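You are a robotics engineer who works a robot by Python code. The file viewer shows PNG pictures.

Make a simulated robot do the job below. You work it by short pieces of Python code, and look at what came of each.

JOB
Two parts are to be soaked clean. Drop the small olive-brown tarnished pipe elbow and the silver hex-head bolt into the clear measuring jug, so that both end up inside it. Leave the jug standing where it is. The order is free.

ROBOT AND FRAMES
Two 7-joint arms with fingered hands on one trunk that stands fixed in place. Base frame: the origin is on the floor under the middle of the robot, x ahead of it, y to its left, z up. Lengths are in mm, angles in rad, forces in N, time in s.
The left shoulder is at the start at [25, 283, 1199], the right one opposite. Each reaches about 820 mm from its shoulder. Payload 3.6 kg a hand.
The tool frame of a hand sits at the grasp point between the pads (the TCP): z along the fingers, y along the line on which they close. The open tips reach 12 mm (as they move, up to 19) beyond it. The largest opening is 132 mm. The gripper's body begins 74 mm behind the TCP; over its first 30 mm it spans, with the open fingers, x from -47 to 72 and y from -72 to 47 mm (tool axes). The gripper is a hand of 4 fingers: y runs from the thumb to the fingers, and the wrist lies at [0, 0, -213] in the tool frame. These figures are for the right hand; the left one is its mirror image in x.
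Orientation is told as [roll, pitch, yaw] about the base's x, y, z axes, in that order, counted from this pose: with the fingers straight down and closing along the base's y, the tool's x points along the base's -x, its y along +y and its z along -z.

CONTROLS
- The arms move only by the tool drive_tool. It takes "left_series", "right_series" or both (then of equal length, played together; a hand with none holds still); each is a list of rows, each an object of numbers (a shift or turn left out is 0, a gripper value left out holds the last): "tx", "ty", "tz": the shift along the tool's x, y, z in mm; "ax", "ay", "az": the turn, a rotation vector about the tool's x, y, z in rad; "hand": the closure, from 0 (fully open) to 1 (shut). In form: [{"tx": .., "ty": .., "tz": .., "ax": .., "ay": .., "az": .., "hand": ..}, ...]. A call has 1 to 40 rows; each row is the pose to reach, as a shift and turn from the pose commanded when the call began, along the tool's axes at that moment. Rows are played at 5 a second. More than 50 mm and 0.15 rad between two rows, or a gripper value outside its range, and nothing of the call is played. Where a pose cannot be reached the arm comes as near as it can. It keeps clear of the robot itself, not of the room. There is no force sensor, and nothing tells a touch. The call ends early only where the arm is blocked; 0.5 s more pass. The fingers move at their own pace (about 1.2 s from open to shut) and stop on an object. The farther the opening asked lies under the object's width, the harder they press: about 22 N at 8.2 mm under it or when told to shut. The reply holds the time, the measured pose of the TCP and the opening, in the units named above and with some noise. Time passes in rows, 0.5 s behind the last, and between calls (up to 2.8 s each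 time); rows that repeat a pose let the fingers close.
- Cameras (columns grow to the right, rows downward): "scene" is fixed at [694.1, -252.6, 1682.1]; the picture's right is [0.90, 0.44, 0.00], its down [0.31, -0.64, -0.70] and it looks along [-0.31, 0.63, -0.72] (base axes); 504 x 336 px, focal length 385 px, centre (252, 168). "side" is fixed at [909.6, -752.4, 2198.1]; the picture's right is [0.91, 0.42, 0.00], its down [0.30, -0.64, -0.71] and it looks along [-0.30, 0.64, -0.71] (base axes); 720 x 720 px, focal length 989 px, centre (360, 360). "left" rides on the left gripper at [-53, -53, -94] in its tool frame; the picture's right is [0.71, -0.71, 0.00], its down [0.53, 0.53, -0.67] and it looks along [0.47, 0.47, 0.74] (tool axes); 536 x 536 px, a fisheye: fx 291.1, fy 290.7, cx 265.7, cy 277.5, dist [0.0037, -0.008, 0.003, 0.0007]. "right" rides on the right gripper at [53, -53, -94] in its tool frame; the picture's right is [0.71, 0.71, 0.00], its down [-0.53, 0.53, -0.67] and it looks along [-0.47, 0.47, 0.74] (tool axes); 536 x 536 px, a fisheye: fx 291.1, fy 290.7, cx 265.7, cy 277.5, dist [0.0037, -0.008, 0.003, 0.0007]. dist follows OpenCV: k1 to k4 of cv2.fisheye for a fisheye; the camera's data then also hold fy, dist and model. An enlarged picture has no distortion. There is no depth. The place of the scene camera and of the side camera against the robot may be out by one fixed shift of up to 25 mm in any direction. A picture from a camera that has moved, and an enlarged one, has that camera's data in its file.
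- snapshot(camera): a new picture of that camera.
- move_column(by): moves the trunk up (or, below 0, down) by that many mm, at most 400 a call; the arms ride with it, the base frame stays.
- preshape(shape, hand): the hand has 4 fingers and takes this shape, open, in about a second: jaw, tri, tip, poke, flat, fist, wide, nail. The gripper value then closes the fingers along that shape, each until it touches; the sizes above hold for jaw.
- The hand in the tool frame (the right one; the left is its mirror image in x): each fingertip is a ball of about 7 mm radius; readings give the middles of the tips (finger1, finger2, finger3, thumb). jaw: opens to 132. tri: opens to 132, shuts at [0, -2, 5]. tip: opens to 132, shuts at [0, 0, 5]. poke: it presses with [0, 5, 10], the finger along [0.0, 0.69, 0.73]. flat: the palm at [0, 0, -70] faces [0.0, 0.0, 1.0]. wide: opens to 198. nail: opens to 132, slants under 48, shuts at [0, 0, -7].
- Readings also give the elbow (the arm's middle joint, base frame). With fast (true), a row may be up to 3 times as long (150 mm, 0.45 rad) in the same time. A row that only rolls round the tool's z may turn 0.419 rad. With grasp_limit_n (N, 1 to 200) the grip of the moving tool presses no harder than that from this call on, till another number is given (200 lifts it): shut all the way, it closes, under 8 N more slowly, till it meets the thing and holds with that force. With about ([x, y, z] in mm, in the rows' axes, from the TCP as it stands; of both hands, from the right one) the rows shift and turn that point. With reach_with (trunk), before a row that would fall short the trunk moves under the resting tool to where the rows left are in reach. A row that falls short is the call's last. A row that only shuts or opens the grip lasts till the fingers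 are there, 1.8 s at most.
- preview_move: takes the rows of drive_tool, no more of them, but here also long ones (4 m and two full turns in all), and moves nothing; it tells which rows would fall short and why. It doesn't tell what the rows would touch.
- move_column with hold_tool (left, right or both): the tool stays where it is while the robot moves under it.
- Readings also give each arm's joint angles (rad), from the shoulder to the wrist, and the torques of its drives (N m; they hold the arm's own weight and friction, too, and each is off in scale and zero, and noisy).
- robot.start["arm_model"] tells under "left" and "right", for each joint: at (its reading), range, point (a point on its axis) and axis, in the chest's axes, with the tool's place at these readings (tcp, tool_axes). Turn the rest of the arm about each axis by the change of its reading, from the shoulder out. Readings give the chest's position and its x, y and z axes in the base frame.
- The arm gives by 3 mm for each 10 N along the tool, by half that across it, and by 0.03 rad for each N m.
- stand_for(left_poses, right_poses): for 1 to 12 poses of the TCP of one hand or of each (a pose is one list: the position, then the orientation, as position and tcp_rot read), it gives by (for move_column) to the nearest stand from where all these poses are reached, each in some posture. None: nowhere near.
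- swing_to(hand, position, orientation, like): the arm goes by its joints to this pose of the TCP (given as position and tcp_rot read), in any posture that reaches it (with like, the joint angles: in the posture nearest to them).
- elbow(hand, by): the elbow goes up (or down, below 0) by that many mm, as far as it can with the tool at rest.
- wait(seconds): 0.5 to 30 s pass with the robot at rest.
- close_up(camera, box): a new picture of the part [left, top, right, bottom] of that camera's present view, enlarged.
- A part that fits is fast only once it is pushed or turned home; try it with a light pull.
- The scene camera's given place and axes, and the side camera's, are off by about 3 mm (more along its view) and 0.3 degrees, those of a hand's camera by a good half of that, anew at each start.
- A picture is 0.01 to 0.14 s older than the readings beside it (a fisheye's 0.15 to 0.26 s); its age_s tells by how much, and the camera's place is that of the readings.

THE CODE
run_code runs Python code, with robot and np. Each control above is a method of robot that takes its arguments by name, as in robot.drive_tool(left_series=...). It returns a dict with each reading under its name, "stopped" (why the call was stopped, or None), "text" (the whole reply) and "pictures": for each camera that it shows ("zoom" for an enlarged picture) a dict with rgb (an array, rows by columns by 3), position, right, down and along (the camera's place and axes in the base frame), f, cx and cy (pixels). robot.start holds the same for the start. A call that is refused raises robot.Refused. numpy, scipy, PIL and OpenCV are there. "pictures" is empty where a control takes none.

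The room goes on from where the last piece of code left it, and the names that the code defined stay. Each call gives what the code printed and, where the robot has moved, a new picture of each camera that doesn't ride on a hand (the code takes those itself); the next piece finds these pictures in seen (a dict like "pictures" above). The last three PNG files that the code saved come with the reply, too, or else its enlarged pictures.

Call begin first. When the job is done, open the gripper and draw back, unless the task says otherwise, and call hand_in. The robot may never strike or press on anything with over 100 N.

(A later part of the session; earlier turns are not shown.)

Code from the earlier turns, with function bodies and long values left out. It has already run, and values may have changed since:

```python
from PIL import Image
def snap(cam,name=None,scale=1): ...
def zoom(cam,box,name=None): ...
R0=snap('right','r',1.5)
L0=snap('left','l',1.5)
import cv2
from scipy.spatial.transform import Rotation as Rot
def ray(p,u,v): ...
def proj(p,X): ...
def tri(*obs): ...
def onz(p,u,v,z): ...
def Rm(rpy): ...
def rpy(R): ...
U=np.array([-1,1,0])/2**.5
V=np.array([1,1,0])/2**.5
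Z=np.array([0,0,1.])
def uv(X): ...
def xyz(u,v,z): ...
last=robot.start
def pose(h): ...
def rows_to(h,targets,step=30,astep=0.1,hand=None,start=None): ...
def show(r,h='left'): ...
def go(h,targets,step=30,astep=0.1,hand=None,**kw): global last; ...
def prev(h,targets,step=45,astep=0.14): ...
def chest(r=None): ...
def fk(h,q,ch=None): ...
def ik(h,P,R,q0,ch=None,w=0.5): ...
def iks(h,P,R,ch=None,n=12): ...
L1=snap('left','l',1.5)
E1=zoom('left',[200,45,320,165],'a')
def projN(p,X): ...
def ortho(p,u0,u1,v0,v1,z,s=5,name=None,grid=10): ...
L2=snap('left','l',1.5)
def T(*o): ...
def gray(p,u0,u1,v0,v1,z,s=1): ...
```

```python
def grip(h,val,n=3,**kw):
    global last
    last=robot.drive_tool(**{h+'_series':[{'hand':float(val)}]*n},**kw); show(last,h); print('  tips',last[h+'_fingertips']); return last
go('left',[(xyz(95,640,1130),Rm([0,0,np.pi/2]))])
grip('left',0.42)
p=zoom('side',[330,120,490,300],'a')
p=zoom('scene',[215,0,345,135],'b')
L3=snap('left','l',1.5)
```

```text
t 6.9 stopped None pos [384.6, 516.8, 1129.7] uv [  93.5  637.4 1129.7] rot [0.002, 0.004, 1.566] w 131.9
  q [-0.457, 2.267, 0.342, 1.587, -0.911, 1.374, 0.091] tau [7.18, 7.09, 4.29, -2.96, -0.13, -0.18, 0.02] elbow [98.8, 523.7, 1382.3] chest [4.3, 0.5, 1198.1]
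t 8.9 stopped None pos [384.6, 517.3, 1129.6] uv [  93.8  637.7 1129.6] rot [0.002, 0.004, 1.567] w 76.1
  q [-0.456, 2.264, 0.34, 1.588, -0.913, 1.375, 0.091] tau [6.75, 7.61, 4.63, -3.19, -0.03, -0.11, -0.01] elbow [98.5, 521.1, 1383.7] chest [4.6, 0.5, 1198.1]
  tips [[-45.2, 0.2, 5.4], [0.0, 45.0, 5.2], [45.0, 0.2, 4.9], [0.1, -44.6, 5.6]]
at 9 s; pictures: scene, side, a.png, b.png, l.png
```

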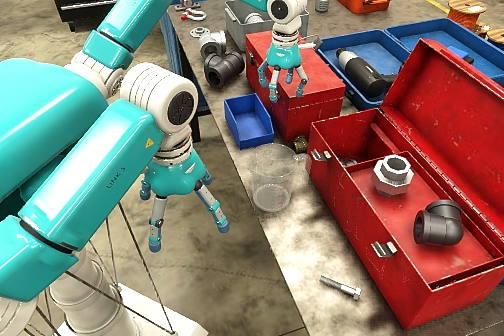

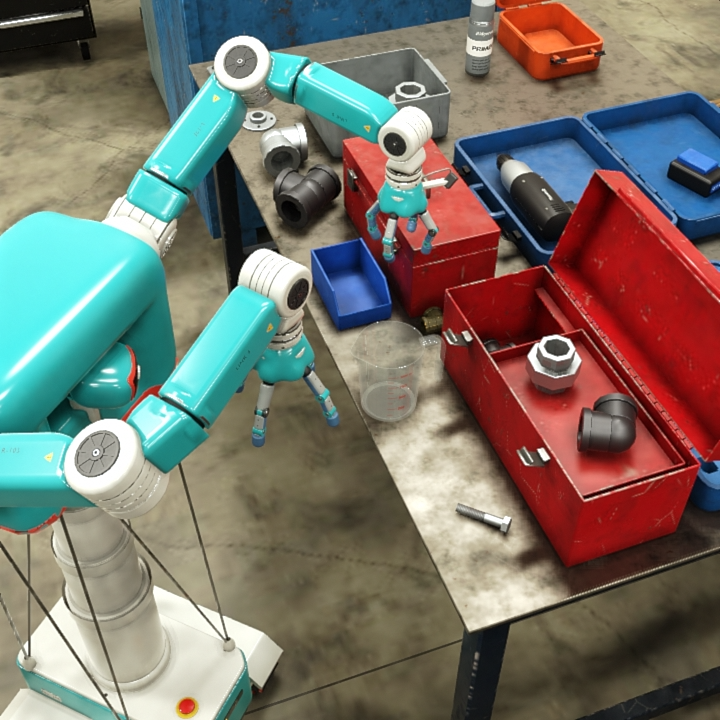

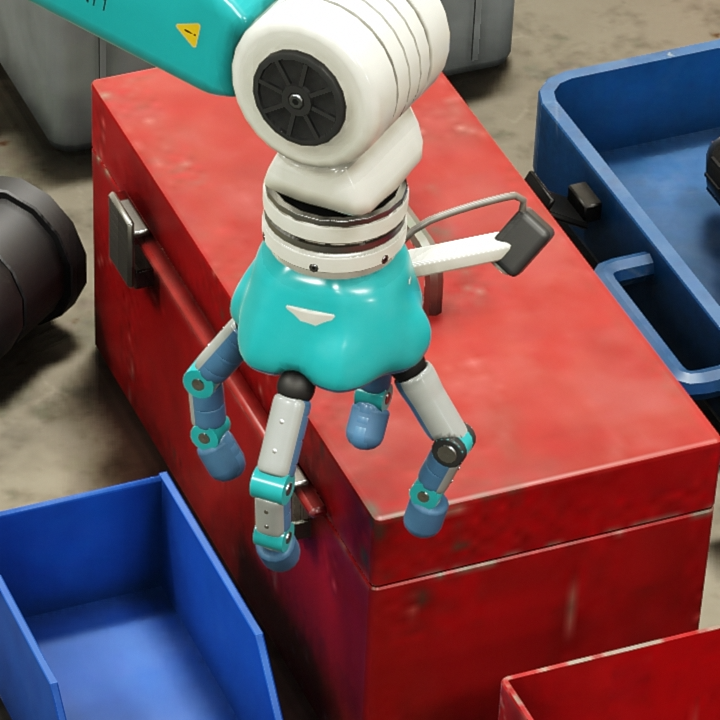

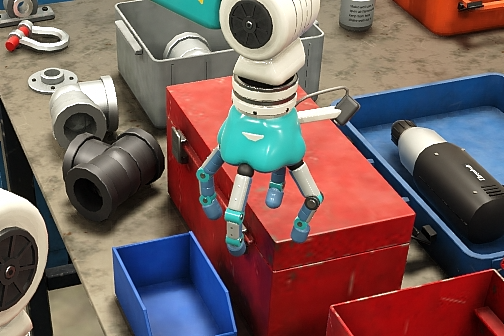

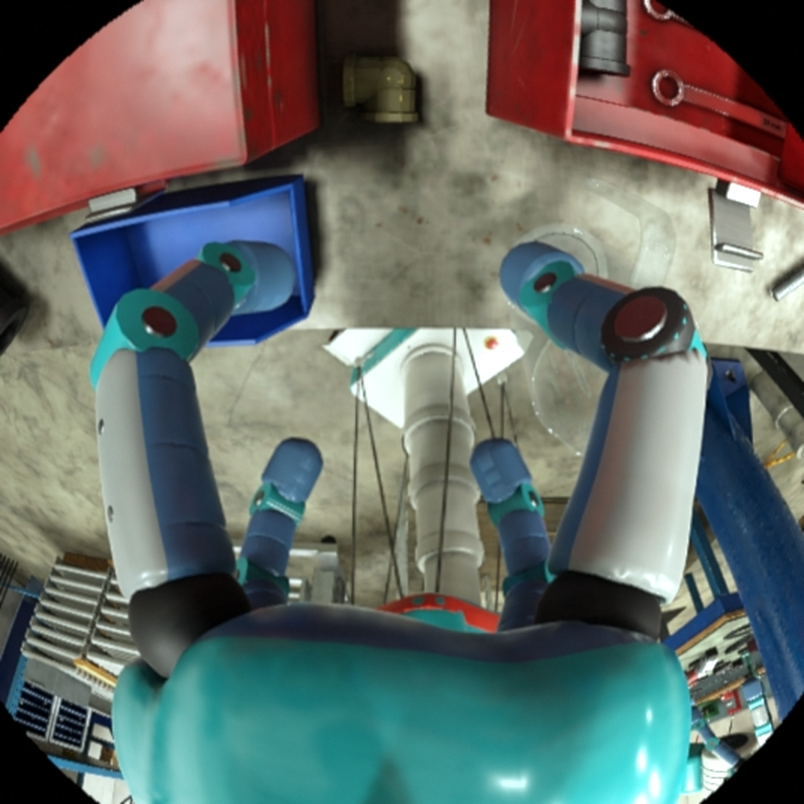

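```python
def tool_ray(p,u,v,P,R):
    o,d=ray(p,u,v);return R.T@(o-P),R.T@d
P,R=pose('left')
for nm,(u,v),ax in (('L hinge',(158,320),1),('R hinge',(640,319),0),('L distal hinge',(231,263),1),('R distal',(545,283),0)):
    o,d=tool_ray(L3,u/1.5,v/1.5,P,R)
    for off in (-7,-8):
        print(nm,off,o+d*(off-o[ax])/d[ax])
r=robot.move_column(by=-100,hold_tool='left');last=r;show(r);show(r,'right');print(r['chest axes'])
grip('left',0.28)
L4=snap('left','l',1.5)
```

```text
L hinge -7 [-60.2  -7.  -39.6]
L hinge -8 [-60.   -8.  -40.8]
R hinge -7 [ -7.  -59.7 -38.6]
R hinge -8 [ -8.  -59.6 -39.7]
L distal hinge -7 [-56.6  -7.  -11.7]
L distal hinge -8 [-56.5  -8.  -13.5]
R distal -7 [ -7.  -49.5 -11.6]
R distal -8 [ -8.  -49.6 -13.3]
t 11.1 stopped None pos [385.5, 518.0, 1131.3] uv [  93.7  638.9 1131.3] rot [0.0, 0.004, 1.566] w 76.1
  q [-0.267, 2.307, 0.379, 1.403, -0.862, 1.66, 0.042] tau [5.82, 7.75, 4.26, -3.03, -0.1, -0.2, 0.01] elbow [98.2, 508.9, 1303.1] chest [11.7, 0.5, 1098.1]
t 11.1 stopped None pos [418.0, 30.8, 1103.9] uv [-273.8  317.3 1103.9] rot [0.001, 0.001, 0.0] w 131.7
  q [1.838, 0.288, -0.857, 1.274, 1.658, -2.012, -0.143] tau [12.99, 5.17, 4.51, 0.59, -0.03, 0.12, 0.02] elbow [349.9, -221.1, 1194.5] chest [11.7, 0.5, 1098.1]
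[[0.9987, 0.0, -0.0503], [0.0, 1.0, -0.0001], [0.0503, 0.0001, 0.9987]]
t 12.3 stopped None pos [385.8, 517.6, 1130.5] uv [  93.2  638.8 1130.5] rot [0.002, 0.004, 1.567] w 93.9
  q [-0.267, 2.307, 0.379, 1.405, -0.862, 1.658, 0.044] tau [6.41, 8.2, 4.33, -3.28, -0.04, -0.11, -0.02] elbow [98.2, 508.9, 1303.1] chest [11.9, 0.5, 1098.0]
  tips [[-53.6, -0.1, 5.0], [-0.4, 54.1, 4.6], [54.1, -0.5, 5.1], [-0.6, -53.5, 5.0]]
at 12 s; pictures: scene, side, l.png
```

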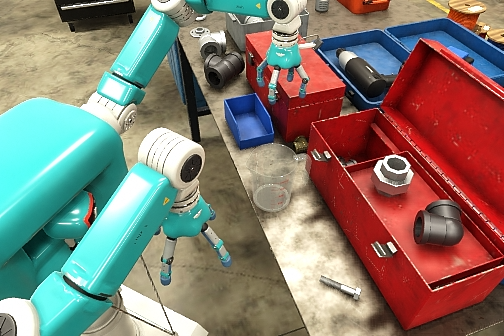

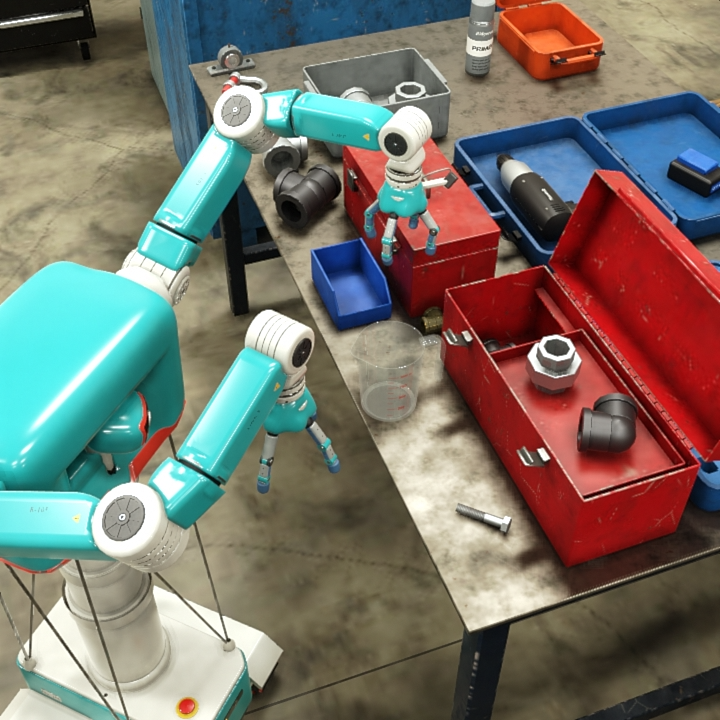

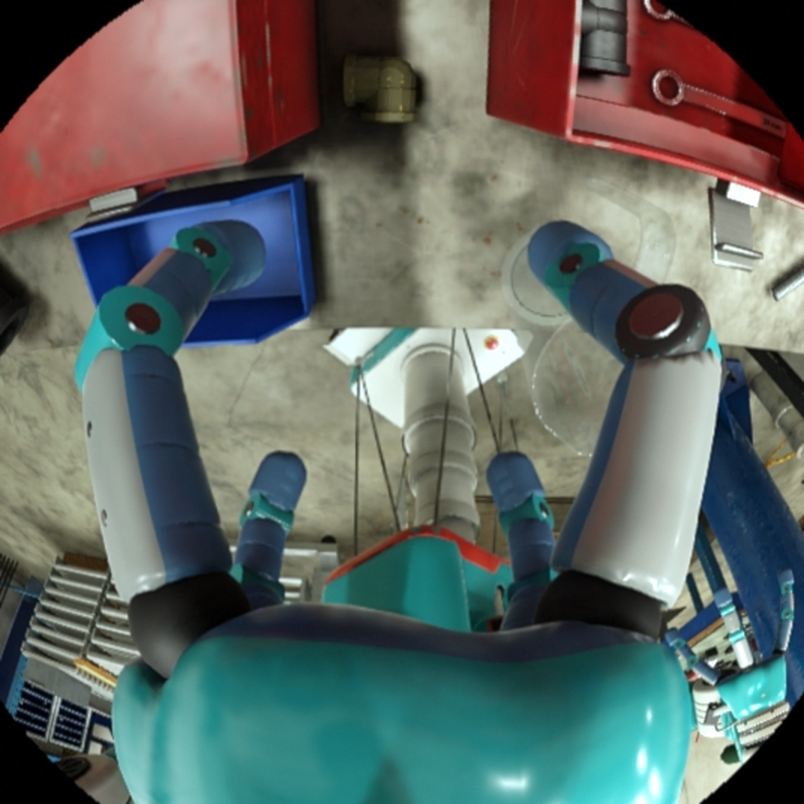

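```python
def tilt(R,axis,ang): return Rot.from_rotvec(np.array(axis)*ang).as_matrix()@R
RE=tilt(Rm([0,0,np.pi/2]),V,-0.12)
if RE[:,2]@U<0: RE=tilt(Rm([0,0,np.pi/2]),V,0.12)
print(uv(RE[:,2])*100)
prev('left',[(xyz(96,721,1085),RE),(xyz(96,721,900),RE)])
go('left',[(xyz(96,721,1085),RE)],step=20)
last=robot.wait(seconds=0.5);show(last)
L5=snap('left','l',1.5)
c=proj(L5,xyz(95,722,900));E5=zoom('left',[c[0]-110,c[1]-110,c[0]+110,c[1]+110],'a')
ortho(E5,20,170,660,780,901,name='b')
```

```text
[ 12.    0.  -99.3]
every row is in reach
left fingertips at the last pose, as now bent (base frame): [[441.0, 632.0, 899.0], [387.0, 578.0, 899.0], [441.0, 525.0, 890.0], [495.0, 579.0, 890.0]]
t 13.8 stopped None pos [441.6, 578.5, 1083.7] uv [  96.8  721.3 1083.7] rot [0.085, -0.085, 1.568] w 93.9
  q [-0.775, 2.512, 0.476, 0.977, -0.782, 1.593, -0.23] tau [9.65, 3.39, 2.71, -3.86, -0.18, -0.17, -0.05] elbow [184.4, 477.5, 1284.5] chest [11.9, 0.5, 1098.3]
t 14.3 stopped None pos [441.4, 578.9, 1081.1] uv [  97.2  721.5 1081.1] rot [0.083, -0.085, 1.568] w 93.9
  q [-0.775, 2.51, 0.476, 0.979, -0.782, 1.592, -0.23] tau [9.84, 3.41, 2.85, -3.69, -0.12, -0.1, 0.01] elbow [181.4, 477.8, 1287.7] chest [11.8, 0.4, 1098.3]
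at 14 s; pictures: scene, side, l.png, a.png, b.png
```

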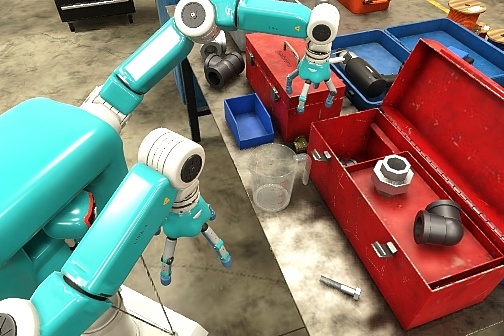

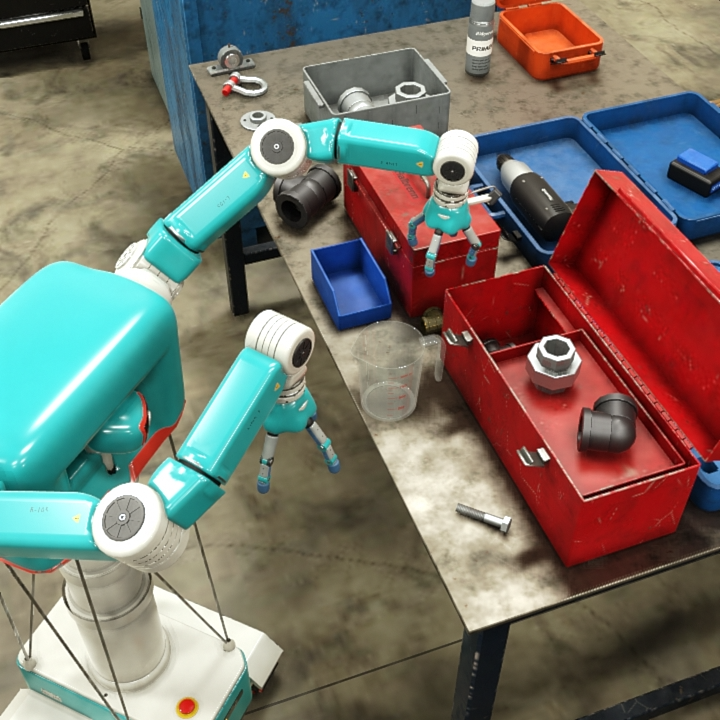

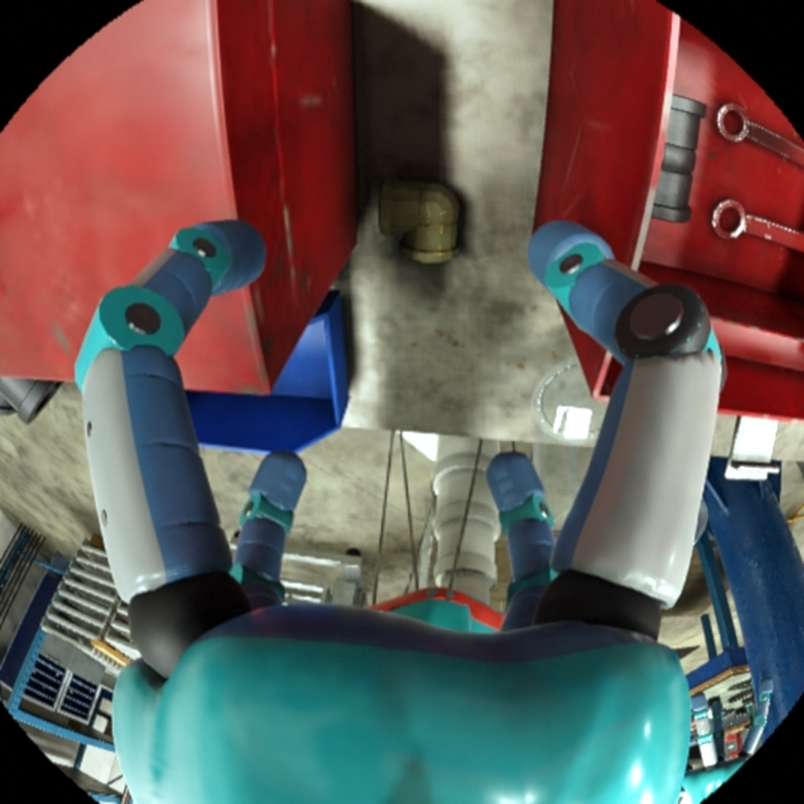

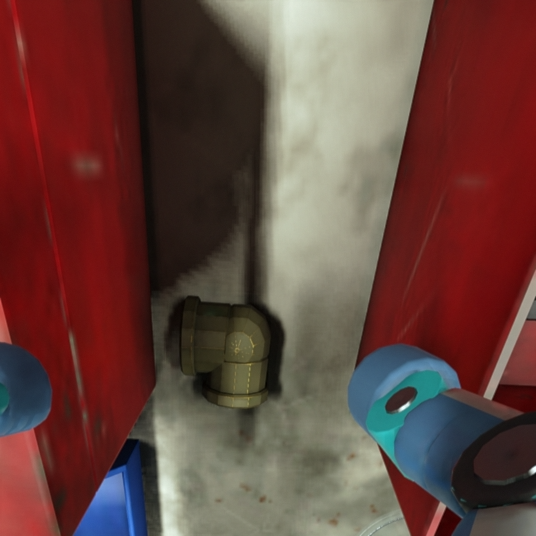

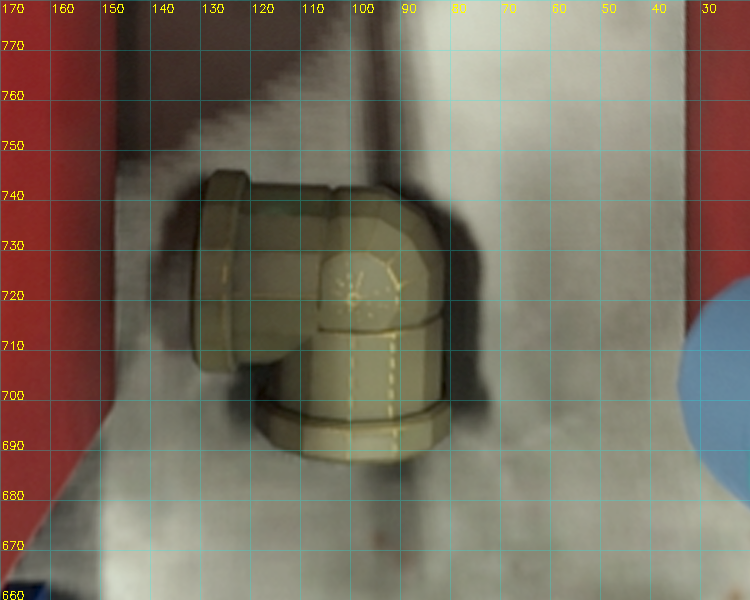

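```python
print('closed top',T((L5,271,393),(L4,246,164)))
print('open top',T((L5,594,399),(L4,565,138),(L1,514,208)))
go('left',[(xyz(95.5,723.5,1040),RE)],step=12)
go('left',[(xyz(95.5,723.5,985),RE)],step=10)
L6=snap('left','l',1.5)
p=zoom('side',[350,160,530,350],'a')
```

```text
closed top (array([ 152.9,  691. , 1051.9]), array([0.6, 0.6]))
open top (array([  30. ,  702.2, 1053.8]), array([1.3, 1.5, 0.3]))
t 15.6 stopped None pos [443.5, 580.0, 1042.2] uv [  96.5  723.7 1042.2] rot [0.083, -0.085, 1.568] w 93.9
  q [-0.819, 2.491, 0.466, 1.065, -0.784, 1.484, -0.197] tau [9.83, 3.08, 3.12, -3.86, -0.13, -0.06, -0.01] elbow [183.5, 482.9, 1273.5] chest [11.8, 0.4, 1098.3]
t 17.2 stopped None pos [445.4, 577.7, 985.4] uv [ 93.6 723.4 985.4] rot [0.091, -0.081, 1.565] w 93.9
  q [-0.918, 2.48, 0.489, 1.14, -0.792, 1.358, -0.161] tau [9.94, 1.97, 2.76, -3.73, -0.18, -0.14, 0.02] elbow [191.2, 489.1, 1259.8] chest [11.9, -0.5, 1095.1]
at 17 s; pictures: scene, side, l.png, a.png
```

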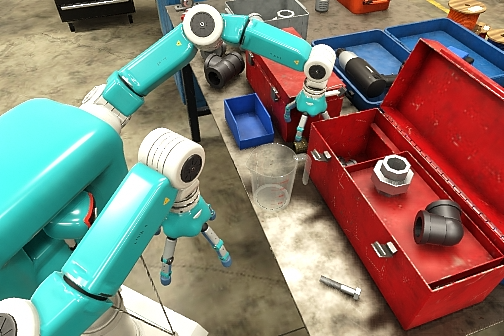

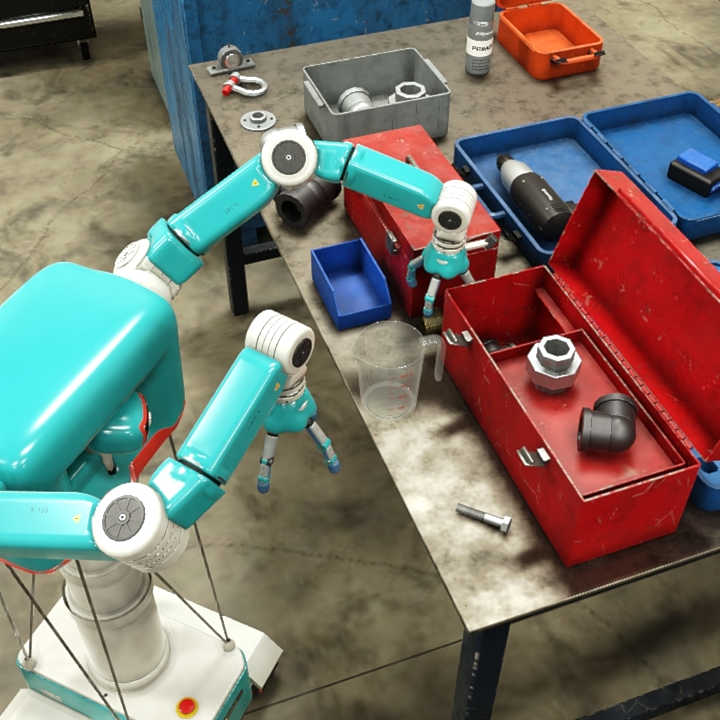

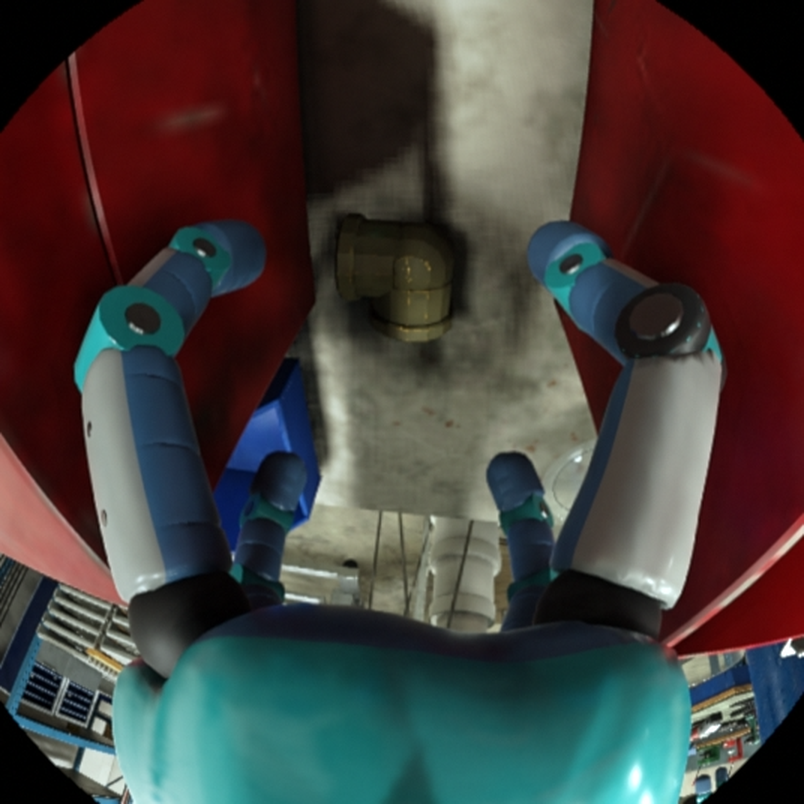

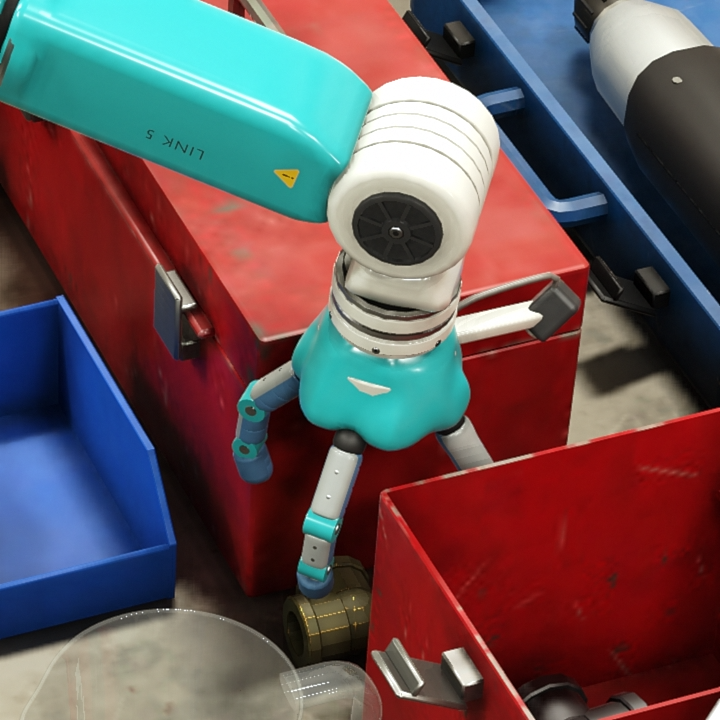

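```python
ortho(L6,20,170,660,780,901,name='b')
go('left',[(xyz(96,723.5,935),RE)],step=8)
last=robot.wait(seconds=0.5);show(last)
print(last['left_fingertips'])
L7=snap('left','l',1.5)
p=zoom('side',[350,190,530,370],'a')
```

```text
t 19.2 stopped None pos [442.3, 578.2, 935.5] uv [ 96.1 721.6 935.5] rot [0.086, -0.087, 1.568] w 93.9
  q [-1.011, 2.482, 0.482, 1.197, -0.789, 1.216, -0.143] tau [10.17, 1.62, 3.01, -3.86, -0.1, -0.05, -0.01] elbow [193.8, 491.3, 1244.3] chest [11.8, -0.5, 1095.1]
t 19.7 stopped None pos [442.4, 578.1, 935.8] uv [ 96.  721.6 935.8] rot [0.086, -0.085, 1.568] w 93.9
  q [-1.009, 2.482, 0.482, 1.197, -0.789, 1.216, -0.143] tau [10.01, 1.26, 2.94, -3.89, -0.1, -0.06, -0.02] elbow [193.8, 491.3, 1244.3] chest [11.8, -0.5, 1095.1]
[[-53.6, -0.1, 5.0], [-0.4, 54.1, 4.6], [54.1, -0.5, 5.1], [-0.6, -53.5, 5.0]]
at 20 s; pictures: scene, side, b.png, l.png, a.png
```

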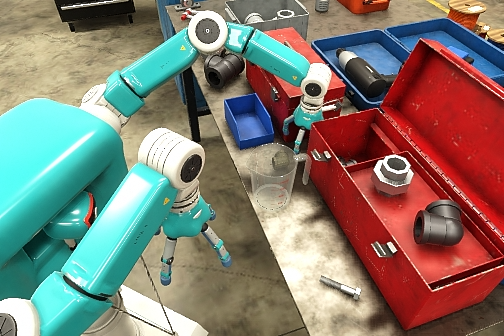

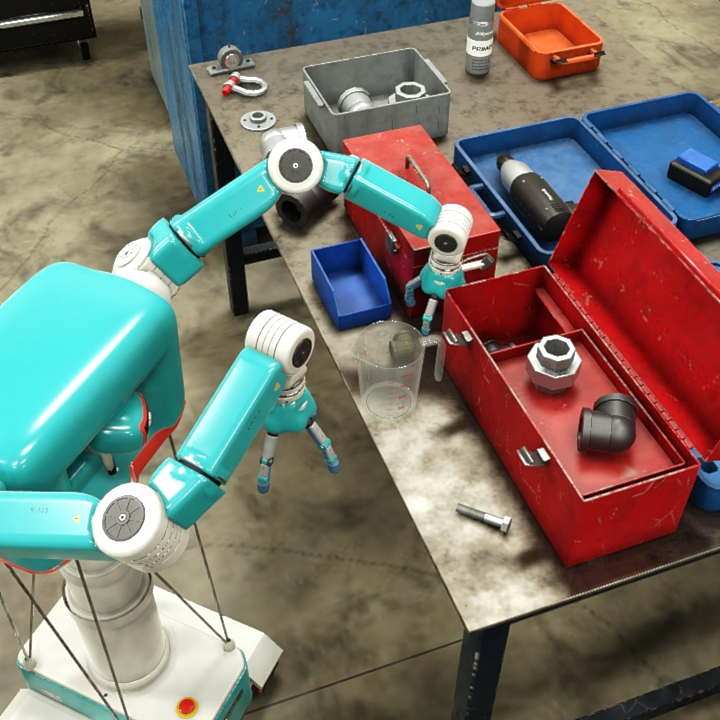

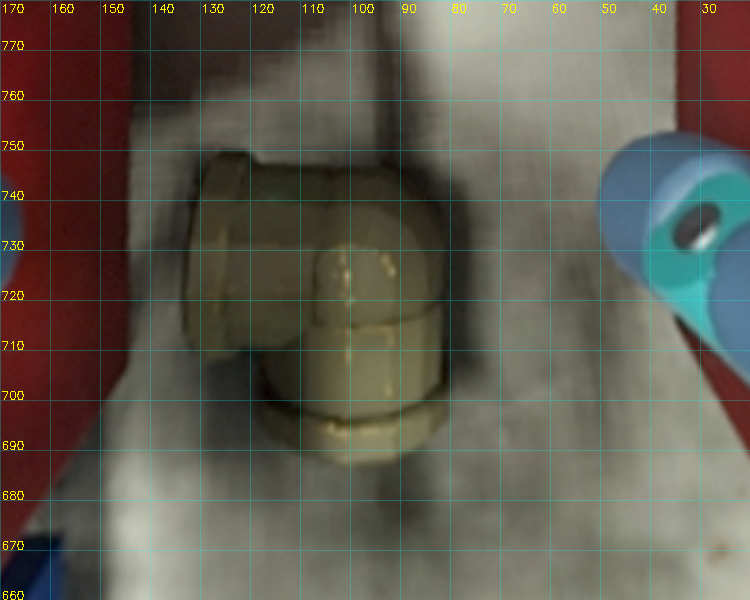

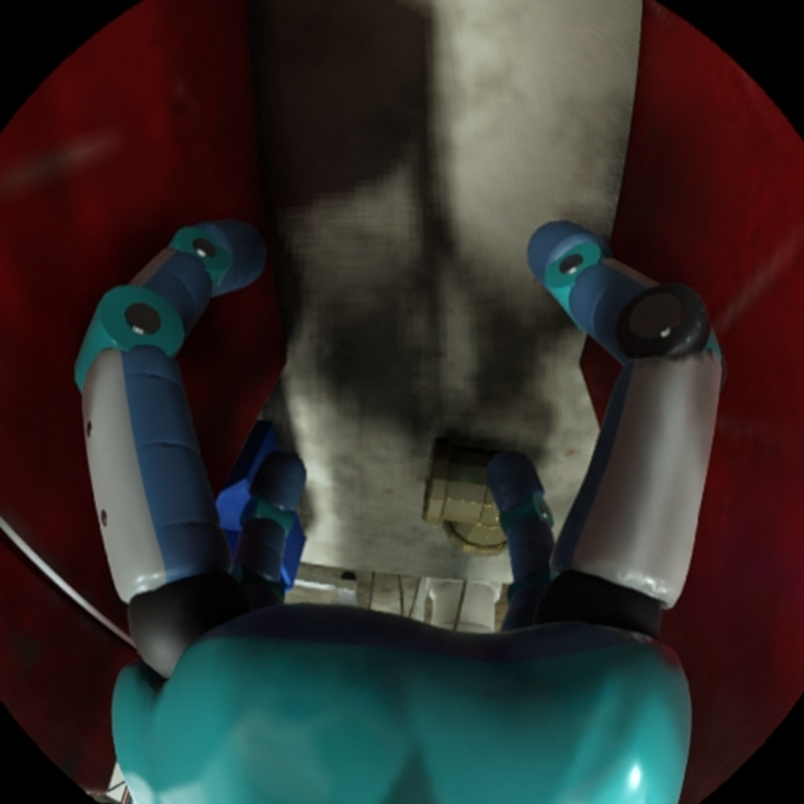

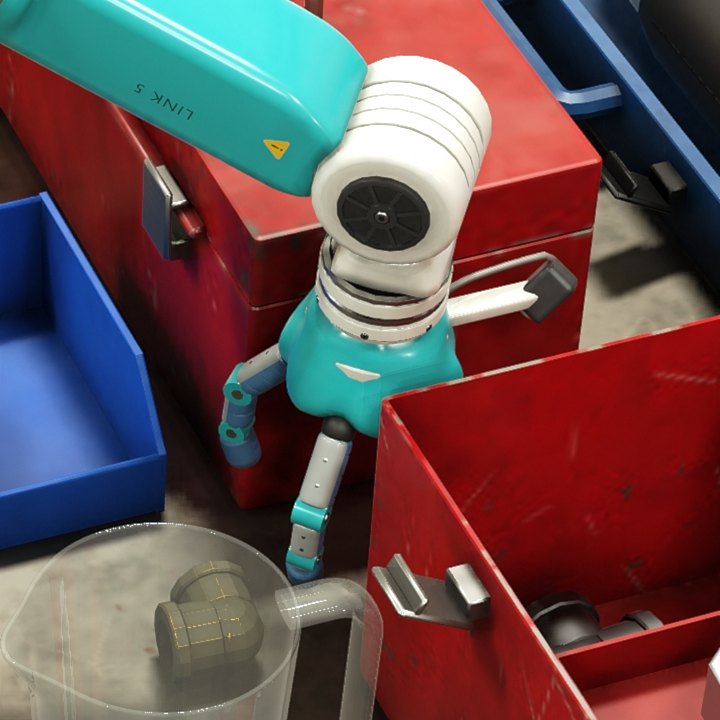

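```python
go('left',[(xyz(95.5,722,1090),RE)],step=15)
L8=snap('left','l',1.5)
ortho(L8,-20,170,580,740,901,s=4,name='b')
p=zoom('side',[340,280,480,420],'a')
```

```text
t 22.3 stopped None pos [441.7, 579.0, 1090.3] uv [  97.1  721.7 1090.3] rot [0.086, -0.085, 1.568] w 93.9
  q [-0.787, 2.512, 0.506, 0.949, -0.796, 1.62, -0.234] tau [9.53, 4.19, 2.9, -4.06, -0.09, -0.03, -0.04] elbow [182.7, 475.0, 1286.3] chest [11.1, 1.3, 1098.3]
at 22 s; pictures: scene, side, l.png, b.png, a.png
```

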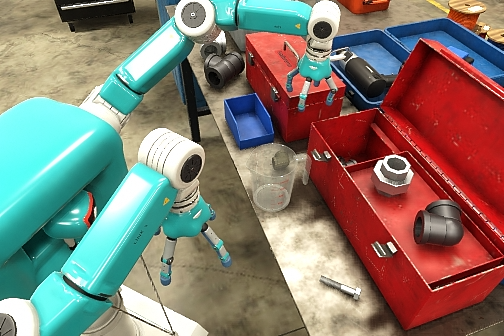

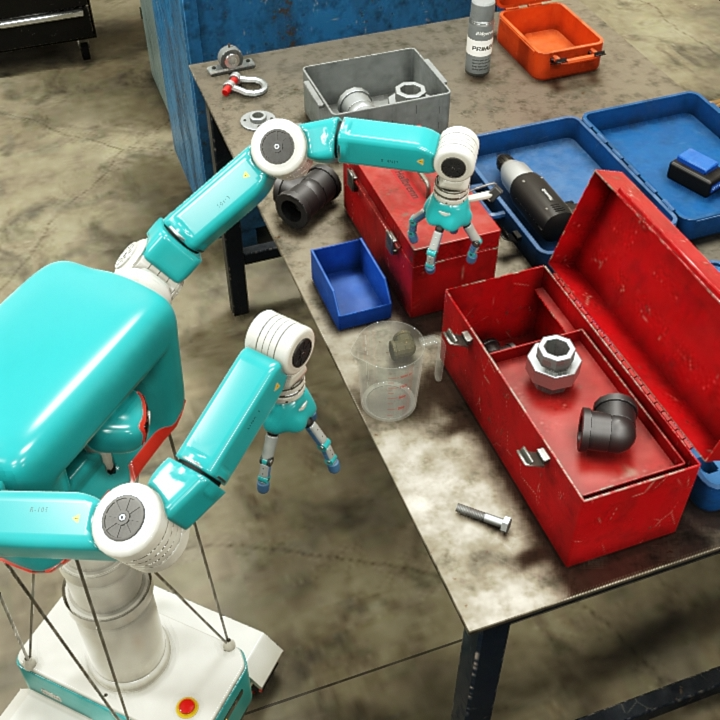

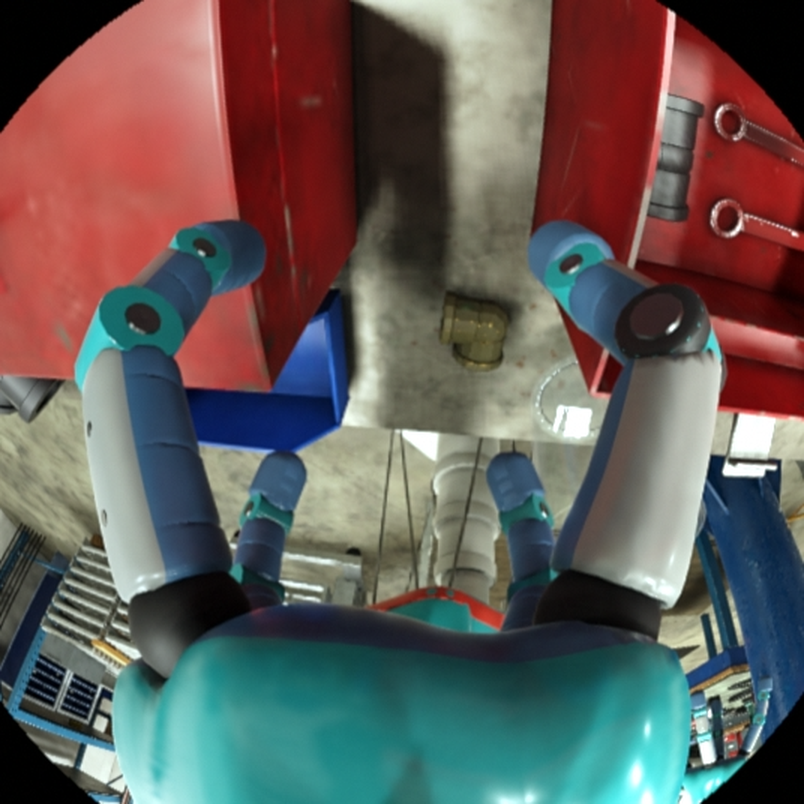

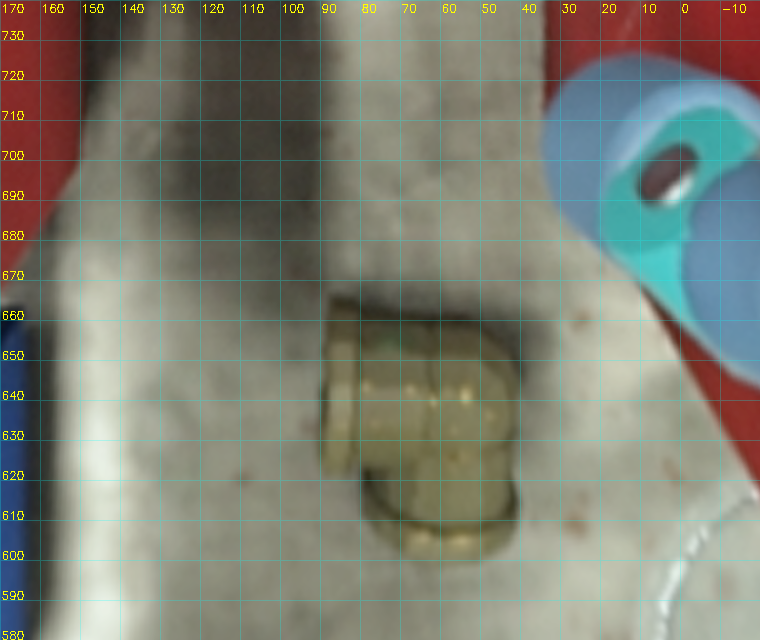

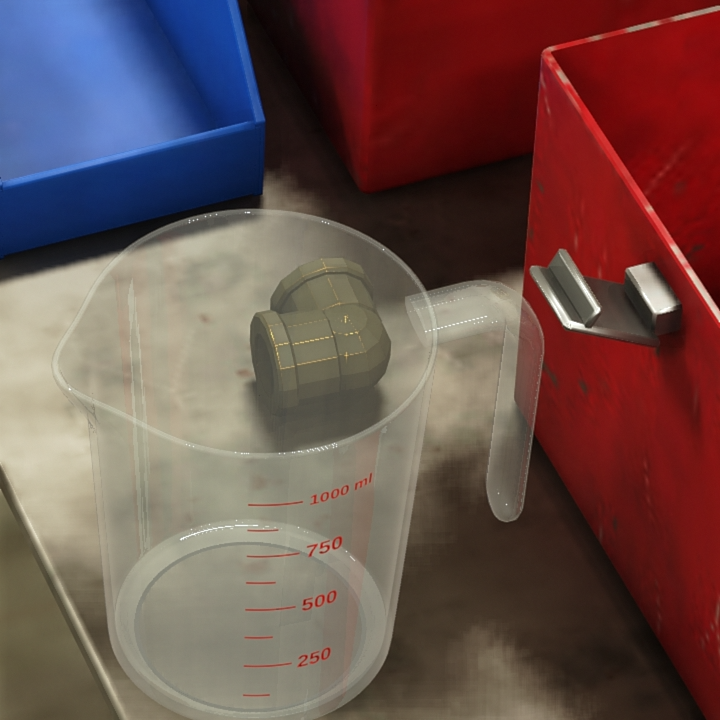

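```python
RE2=Rm([0,0,np.radians(135)])
go('left',[(xyz(60,630,1100),RE2)],step=20)
last=robot.wait(seconds=0.5);show(last)
L9=snap('left','l',1.5)
c=proj(L9,xyz(62,635,900));E9=zoom('left',[c[0]-60,c[1]-60,c[0]+60,c[1]+60],'a')
ortho(E9,10,120,590,690,901,s=6,name='b')
```

```text
t 24.3 stopped None pos [404.8, 489.3, 1097.7] uv [  59.8  632.2 1097.7] rot [-0.007, 0.003, 2.356] w 93.9
  q [-0.365, 2.347, 0.419, 1.489, -0.841, 1.527, 0.908] tau [6.6, 7.3, 4.59, -3.7, 0.04, -0.04, -0.06] elbow [111.9, 501.5, 1300.7] chest [11.3, -0.4, 1097.0]
t 24.8 stopped None pos [405.1, 489.1, 1097.8] uv [  59.4  632.3 1097.8] rot [-0.005, 0.001, 2.354] w 93.9
  q [-0.367, 2.349, 0.421, 1.487, -0.84, 1.529, 0.904] tau [6.44, 7.6, 4.37, -3.55, -0.06, -0.09, -0.06] elbow [111.9, 501.5, 1300.7] chest [11.5, -0.5, 1097.0]
at 25 s; pictures: scene, side, l.png, a.png, b.png
```

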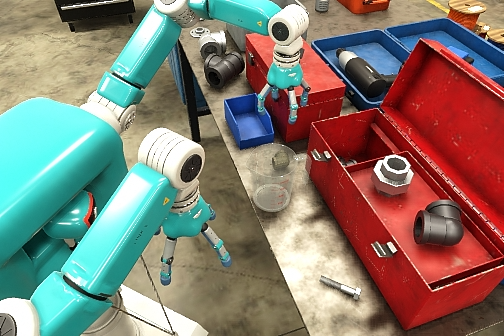

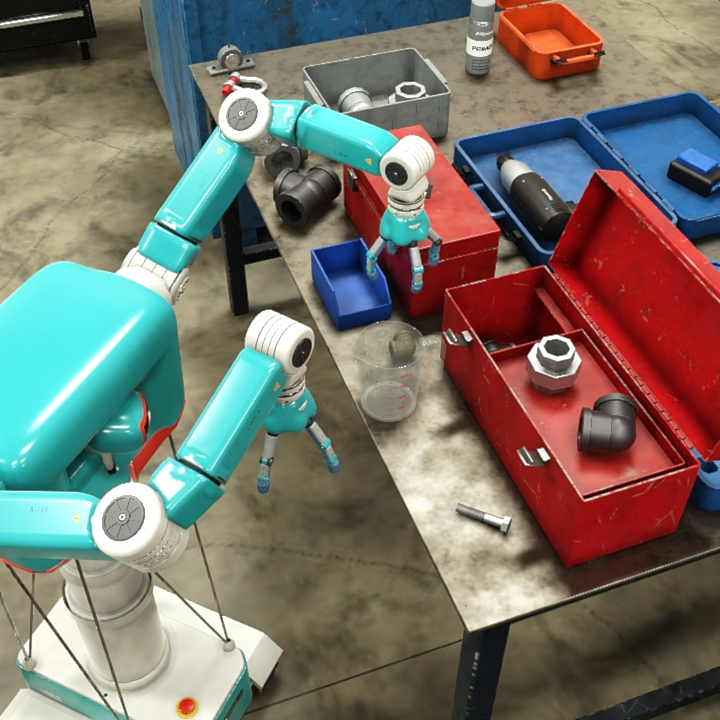

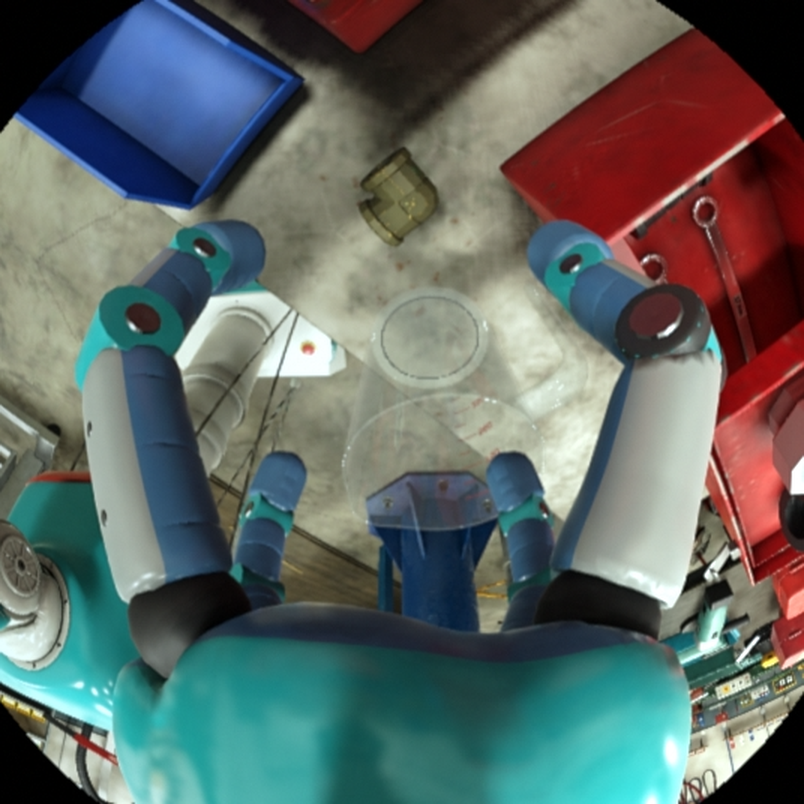

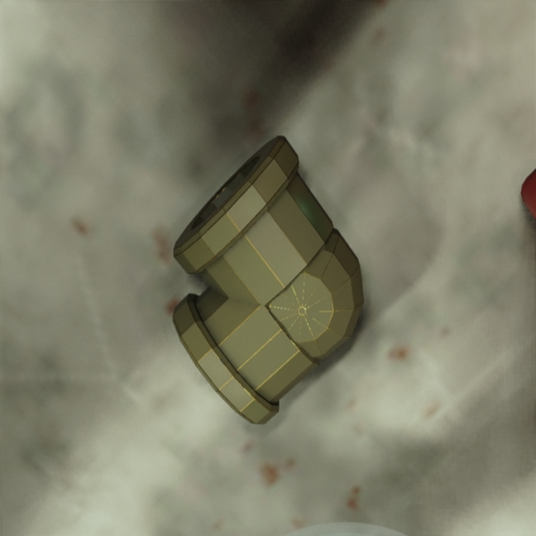

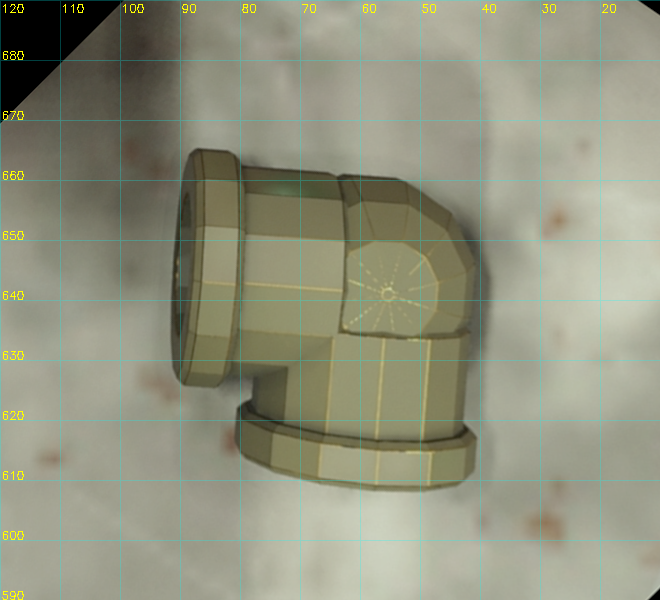

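```python
RE2=Rm([0,0,np.radians(132)])
prev('left',[(xyz(64.5,638.5,1085),RE2),(xyz(64.5,638.5,902),RE2)])
go('left',[(xyz(64.5,638.5,1085),RE2),(xyz(64.5,638.5,945),RE2)],step=14)
last=robot.wait(seconds=0.5);show(last)
L10=snap('left','l',1.5)
ortho(L10,10,120,590,690,901,s=6,name='b')
p=zoom('side',[330,220,510,400],'a')
```

```text
every row is in reach
left fingertips at the last pose, as now bent (base frame): [[369.0, 536.0, 898.0], [365.0, 459.0, 898.0], [441.0, 456.0, 898.0], [445.0, 532.0, 898.0]]
t 27.6 stopped None pos [405.2, 495.8, 947.2] uv [ 64.1 637.1 947.2] rot [0.004, -0.003, 2.307] w 93.9
  q [-0.667, 2.321, 0.391, 1.674, -0.929, 1.117, 0.899] tau [7.88, 4.69, 4.11, -2.87, -0.12, -0.08, 0.02] elbow [139.2, 514.5, 1272.6] chest [11.8, -1.3, 1098.4]
t 28.1 stopped None pos [405.3, 495.7, 947.4] uv [ 63.9 637.1 947.4] rot [0.004, -0.001, 2.307] w 93.9
  q [-0.667, 2.321, 0.391, 1.674, -0.929, 1.119, 0.899] tau [8.09, 4.72, 4.27, -3.2, -0.04, -0.08, -0.02] elbow [139.2, 514.5, 1272.6] chest [11.8, -1.2, 1098.4]
at 28 s; pictures: scene, side, l.png, b.png, a.png
```

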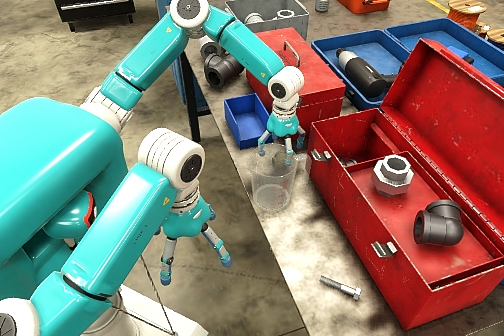

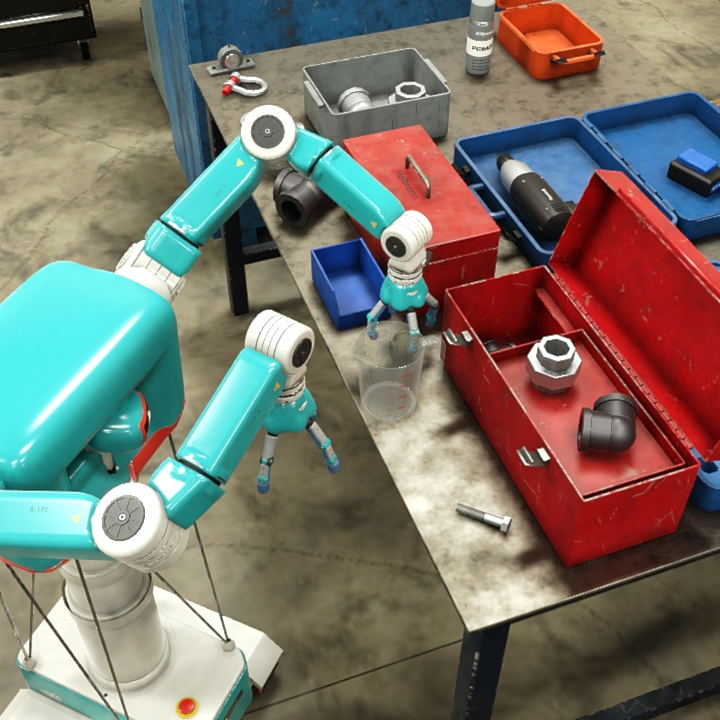

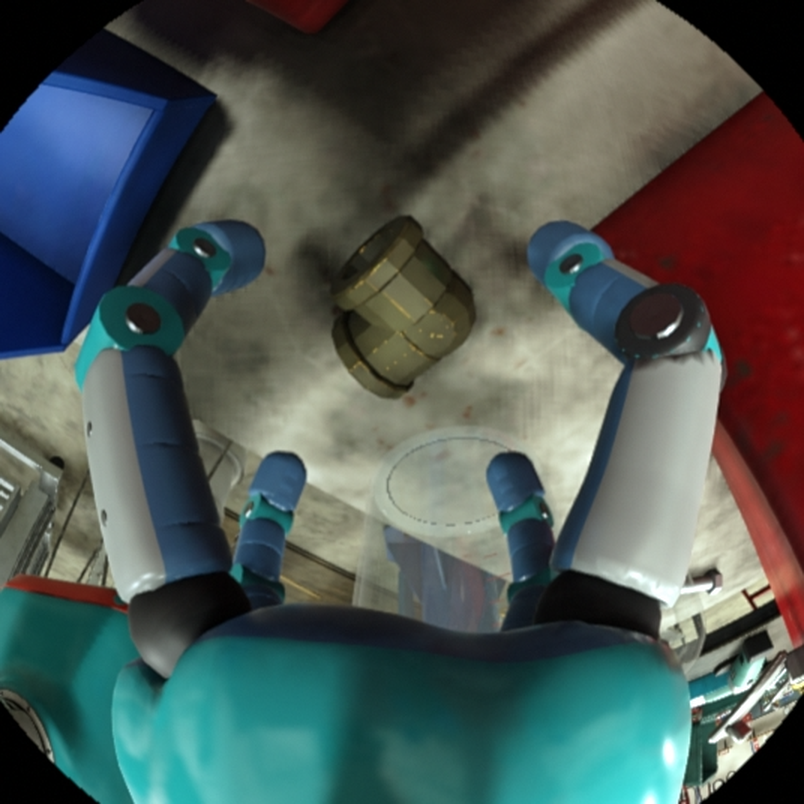

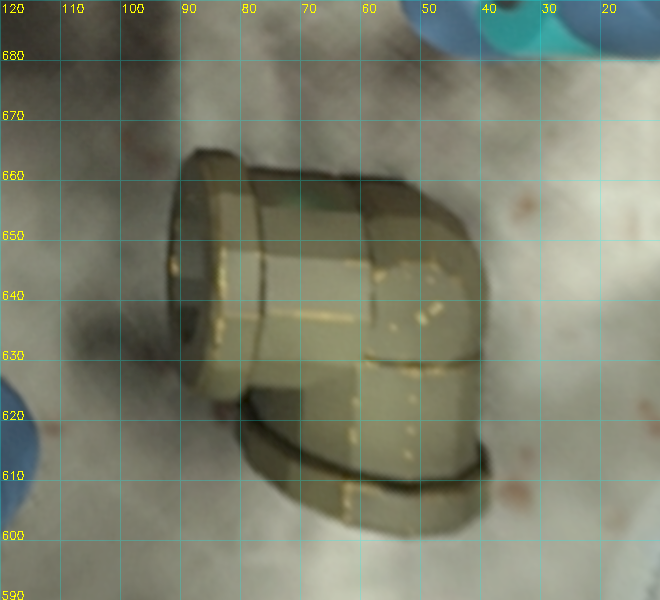

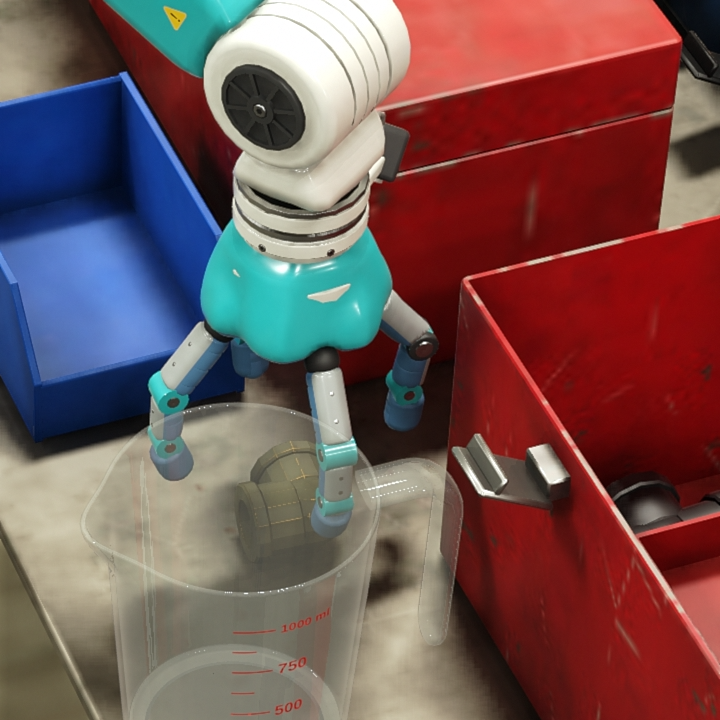

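```python
go('left',[(xyz(64.5,638.5,904),RE2)],step=8)
L11=snap('left','a',1.5)
grip('left',1.0,n=4,grasp_limit_n=15)
L12=snap('left','l',1.5)
p=zoom('side',[350,270,470,390],'b')
```

```text
t 29.7 stopped None pos [403.8, 495.5, 903.5] uv [ 64.8 635.9 903.5] rot [-0.003, 0.0, 2.305] w 93.9
  q [-0.805, 2.346, 0.417, 1.688, -0.951, 0.986, 0.911] tau [8.34, 3.4, 3.75, -2.93, -0.07, -0.14, 0.0] elbow [154.0, 515.7, 1262.0] chest [11.7, -1.2, 1098.4]
t 32.5 stopped None pos [404.0, 495.7, 903.2] uv [ 64.8 636.2 903.2] rot [-0.003, 0.0, 2.307] w 45.1
  q [-0.805, 2.346, 0.417, 1.688, -0.951, 0.984, 0.911] tau [8.16, 3.97, 4.27, -3.15, -0.05, -0.08, -0.02] elbow [154.0, 515.7, 1262.0] chest [11.9, -1.2, 1098.4]
  tips [[-28.1, 0.2, 5.3], [-0.4, 26.0, 5.0], [29.1, -0.6, 4.7], [0.2, -29.5, 5.3]]
at 33 s; pictures: scene, side, a.png, l.png, b.png
```

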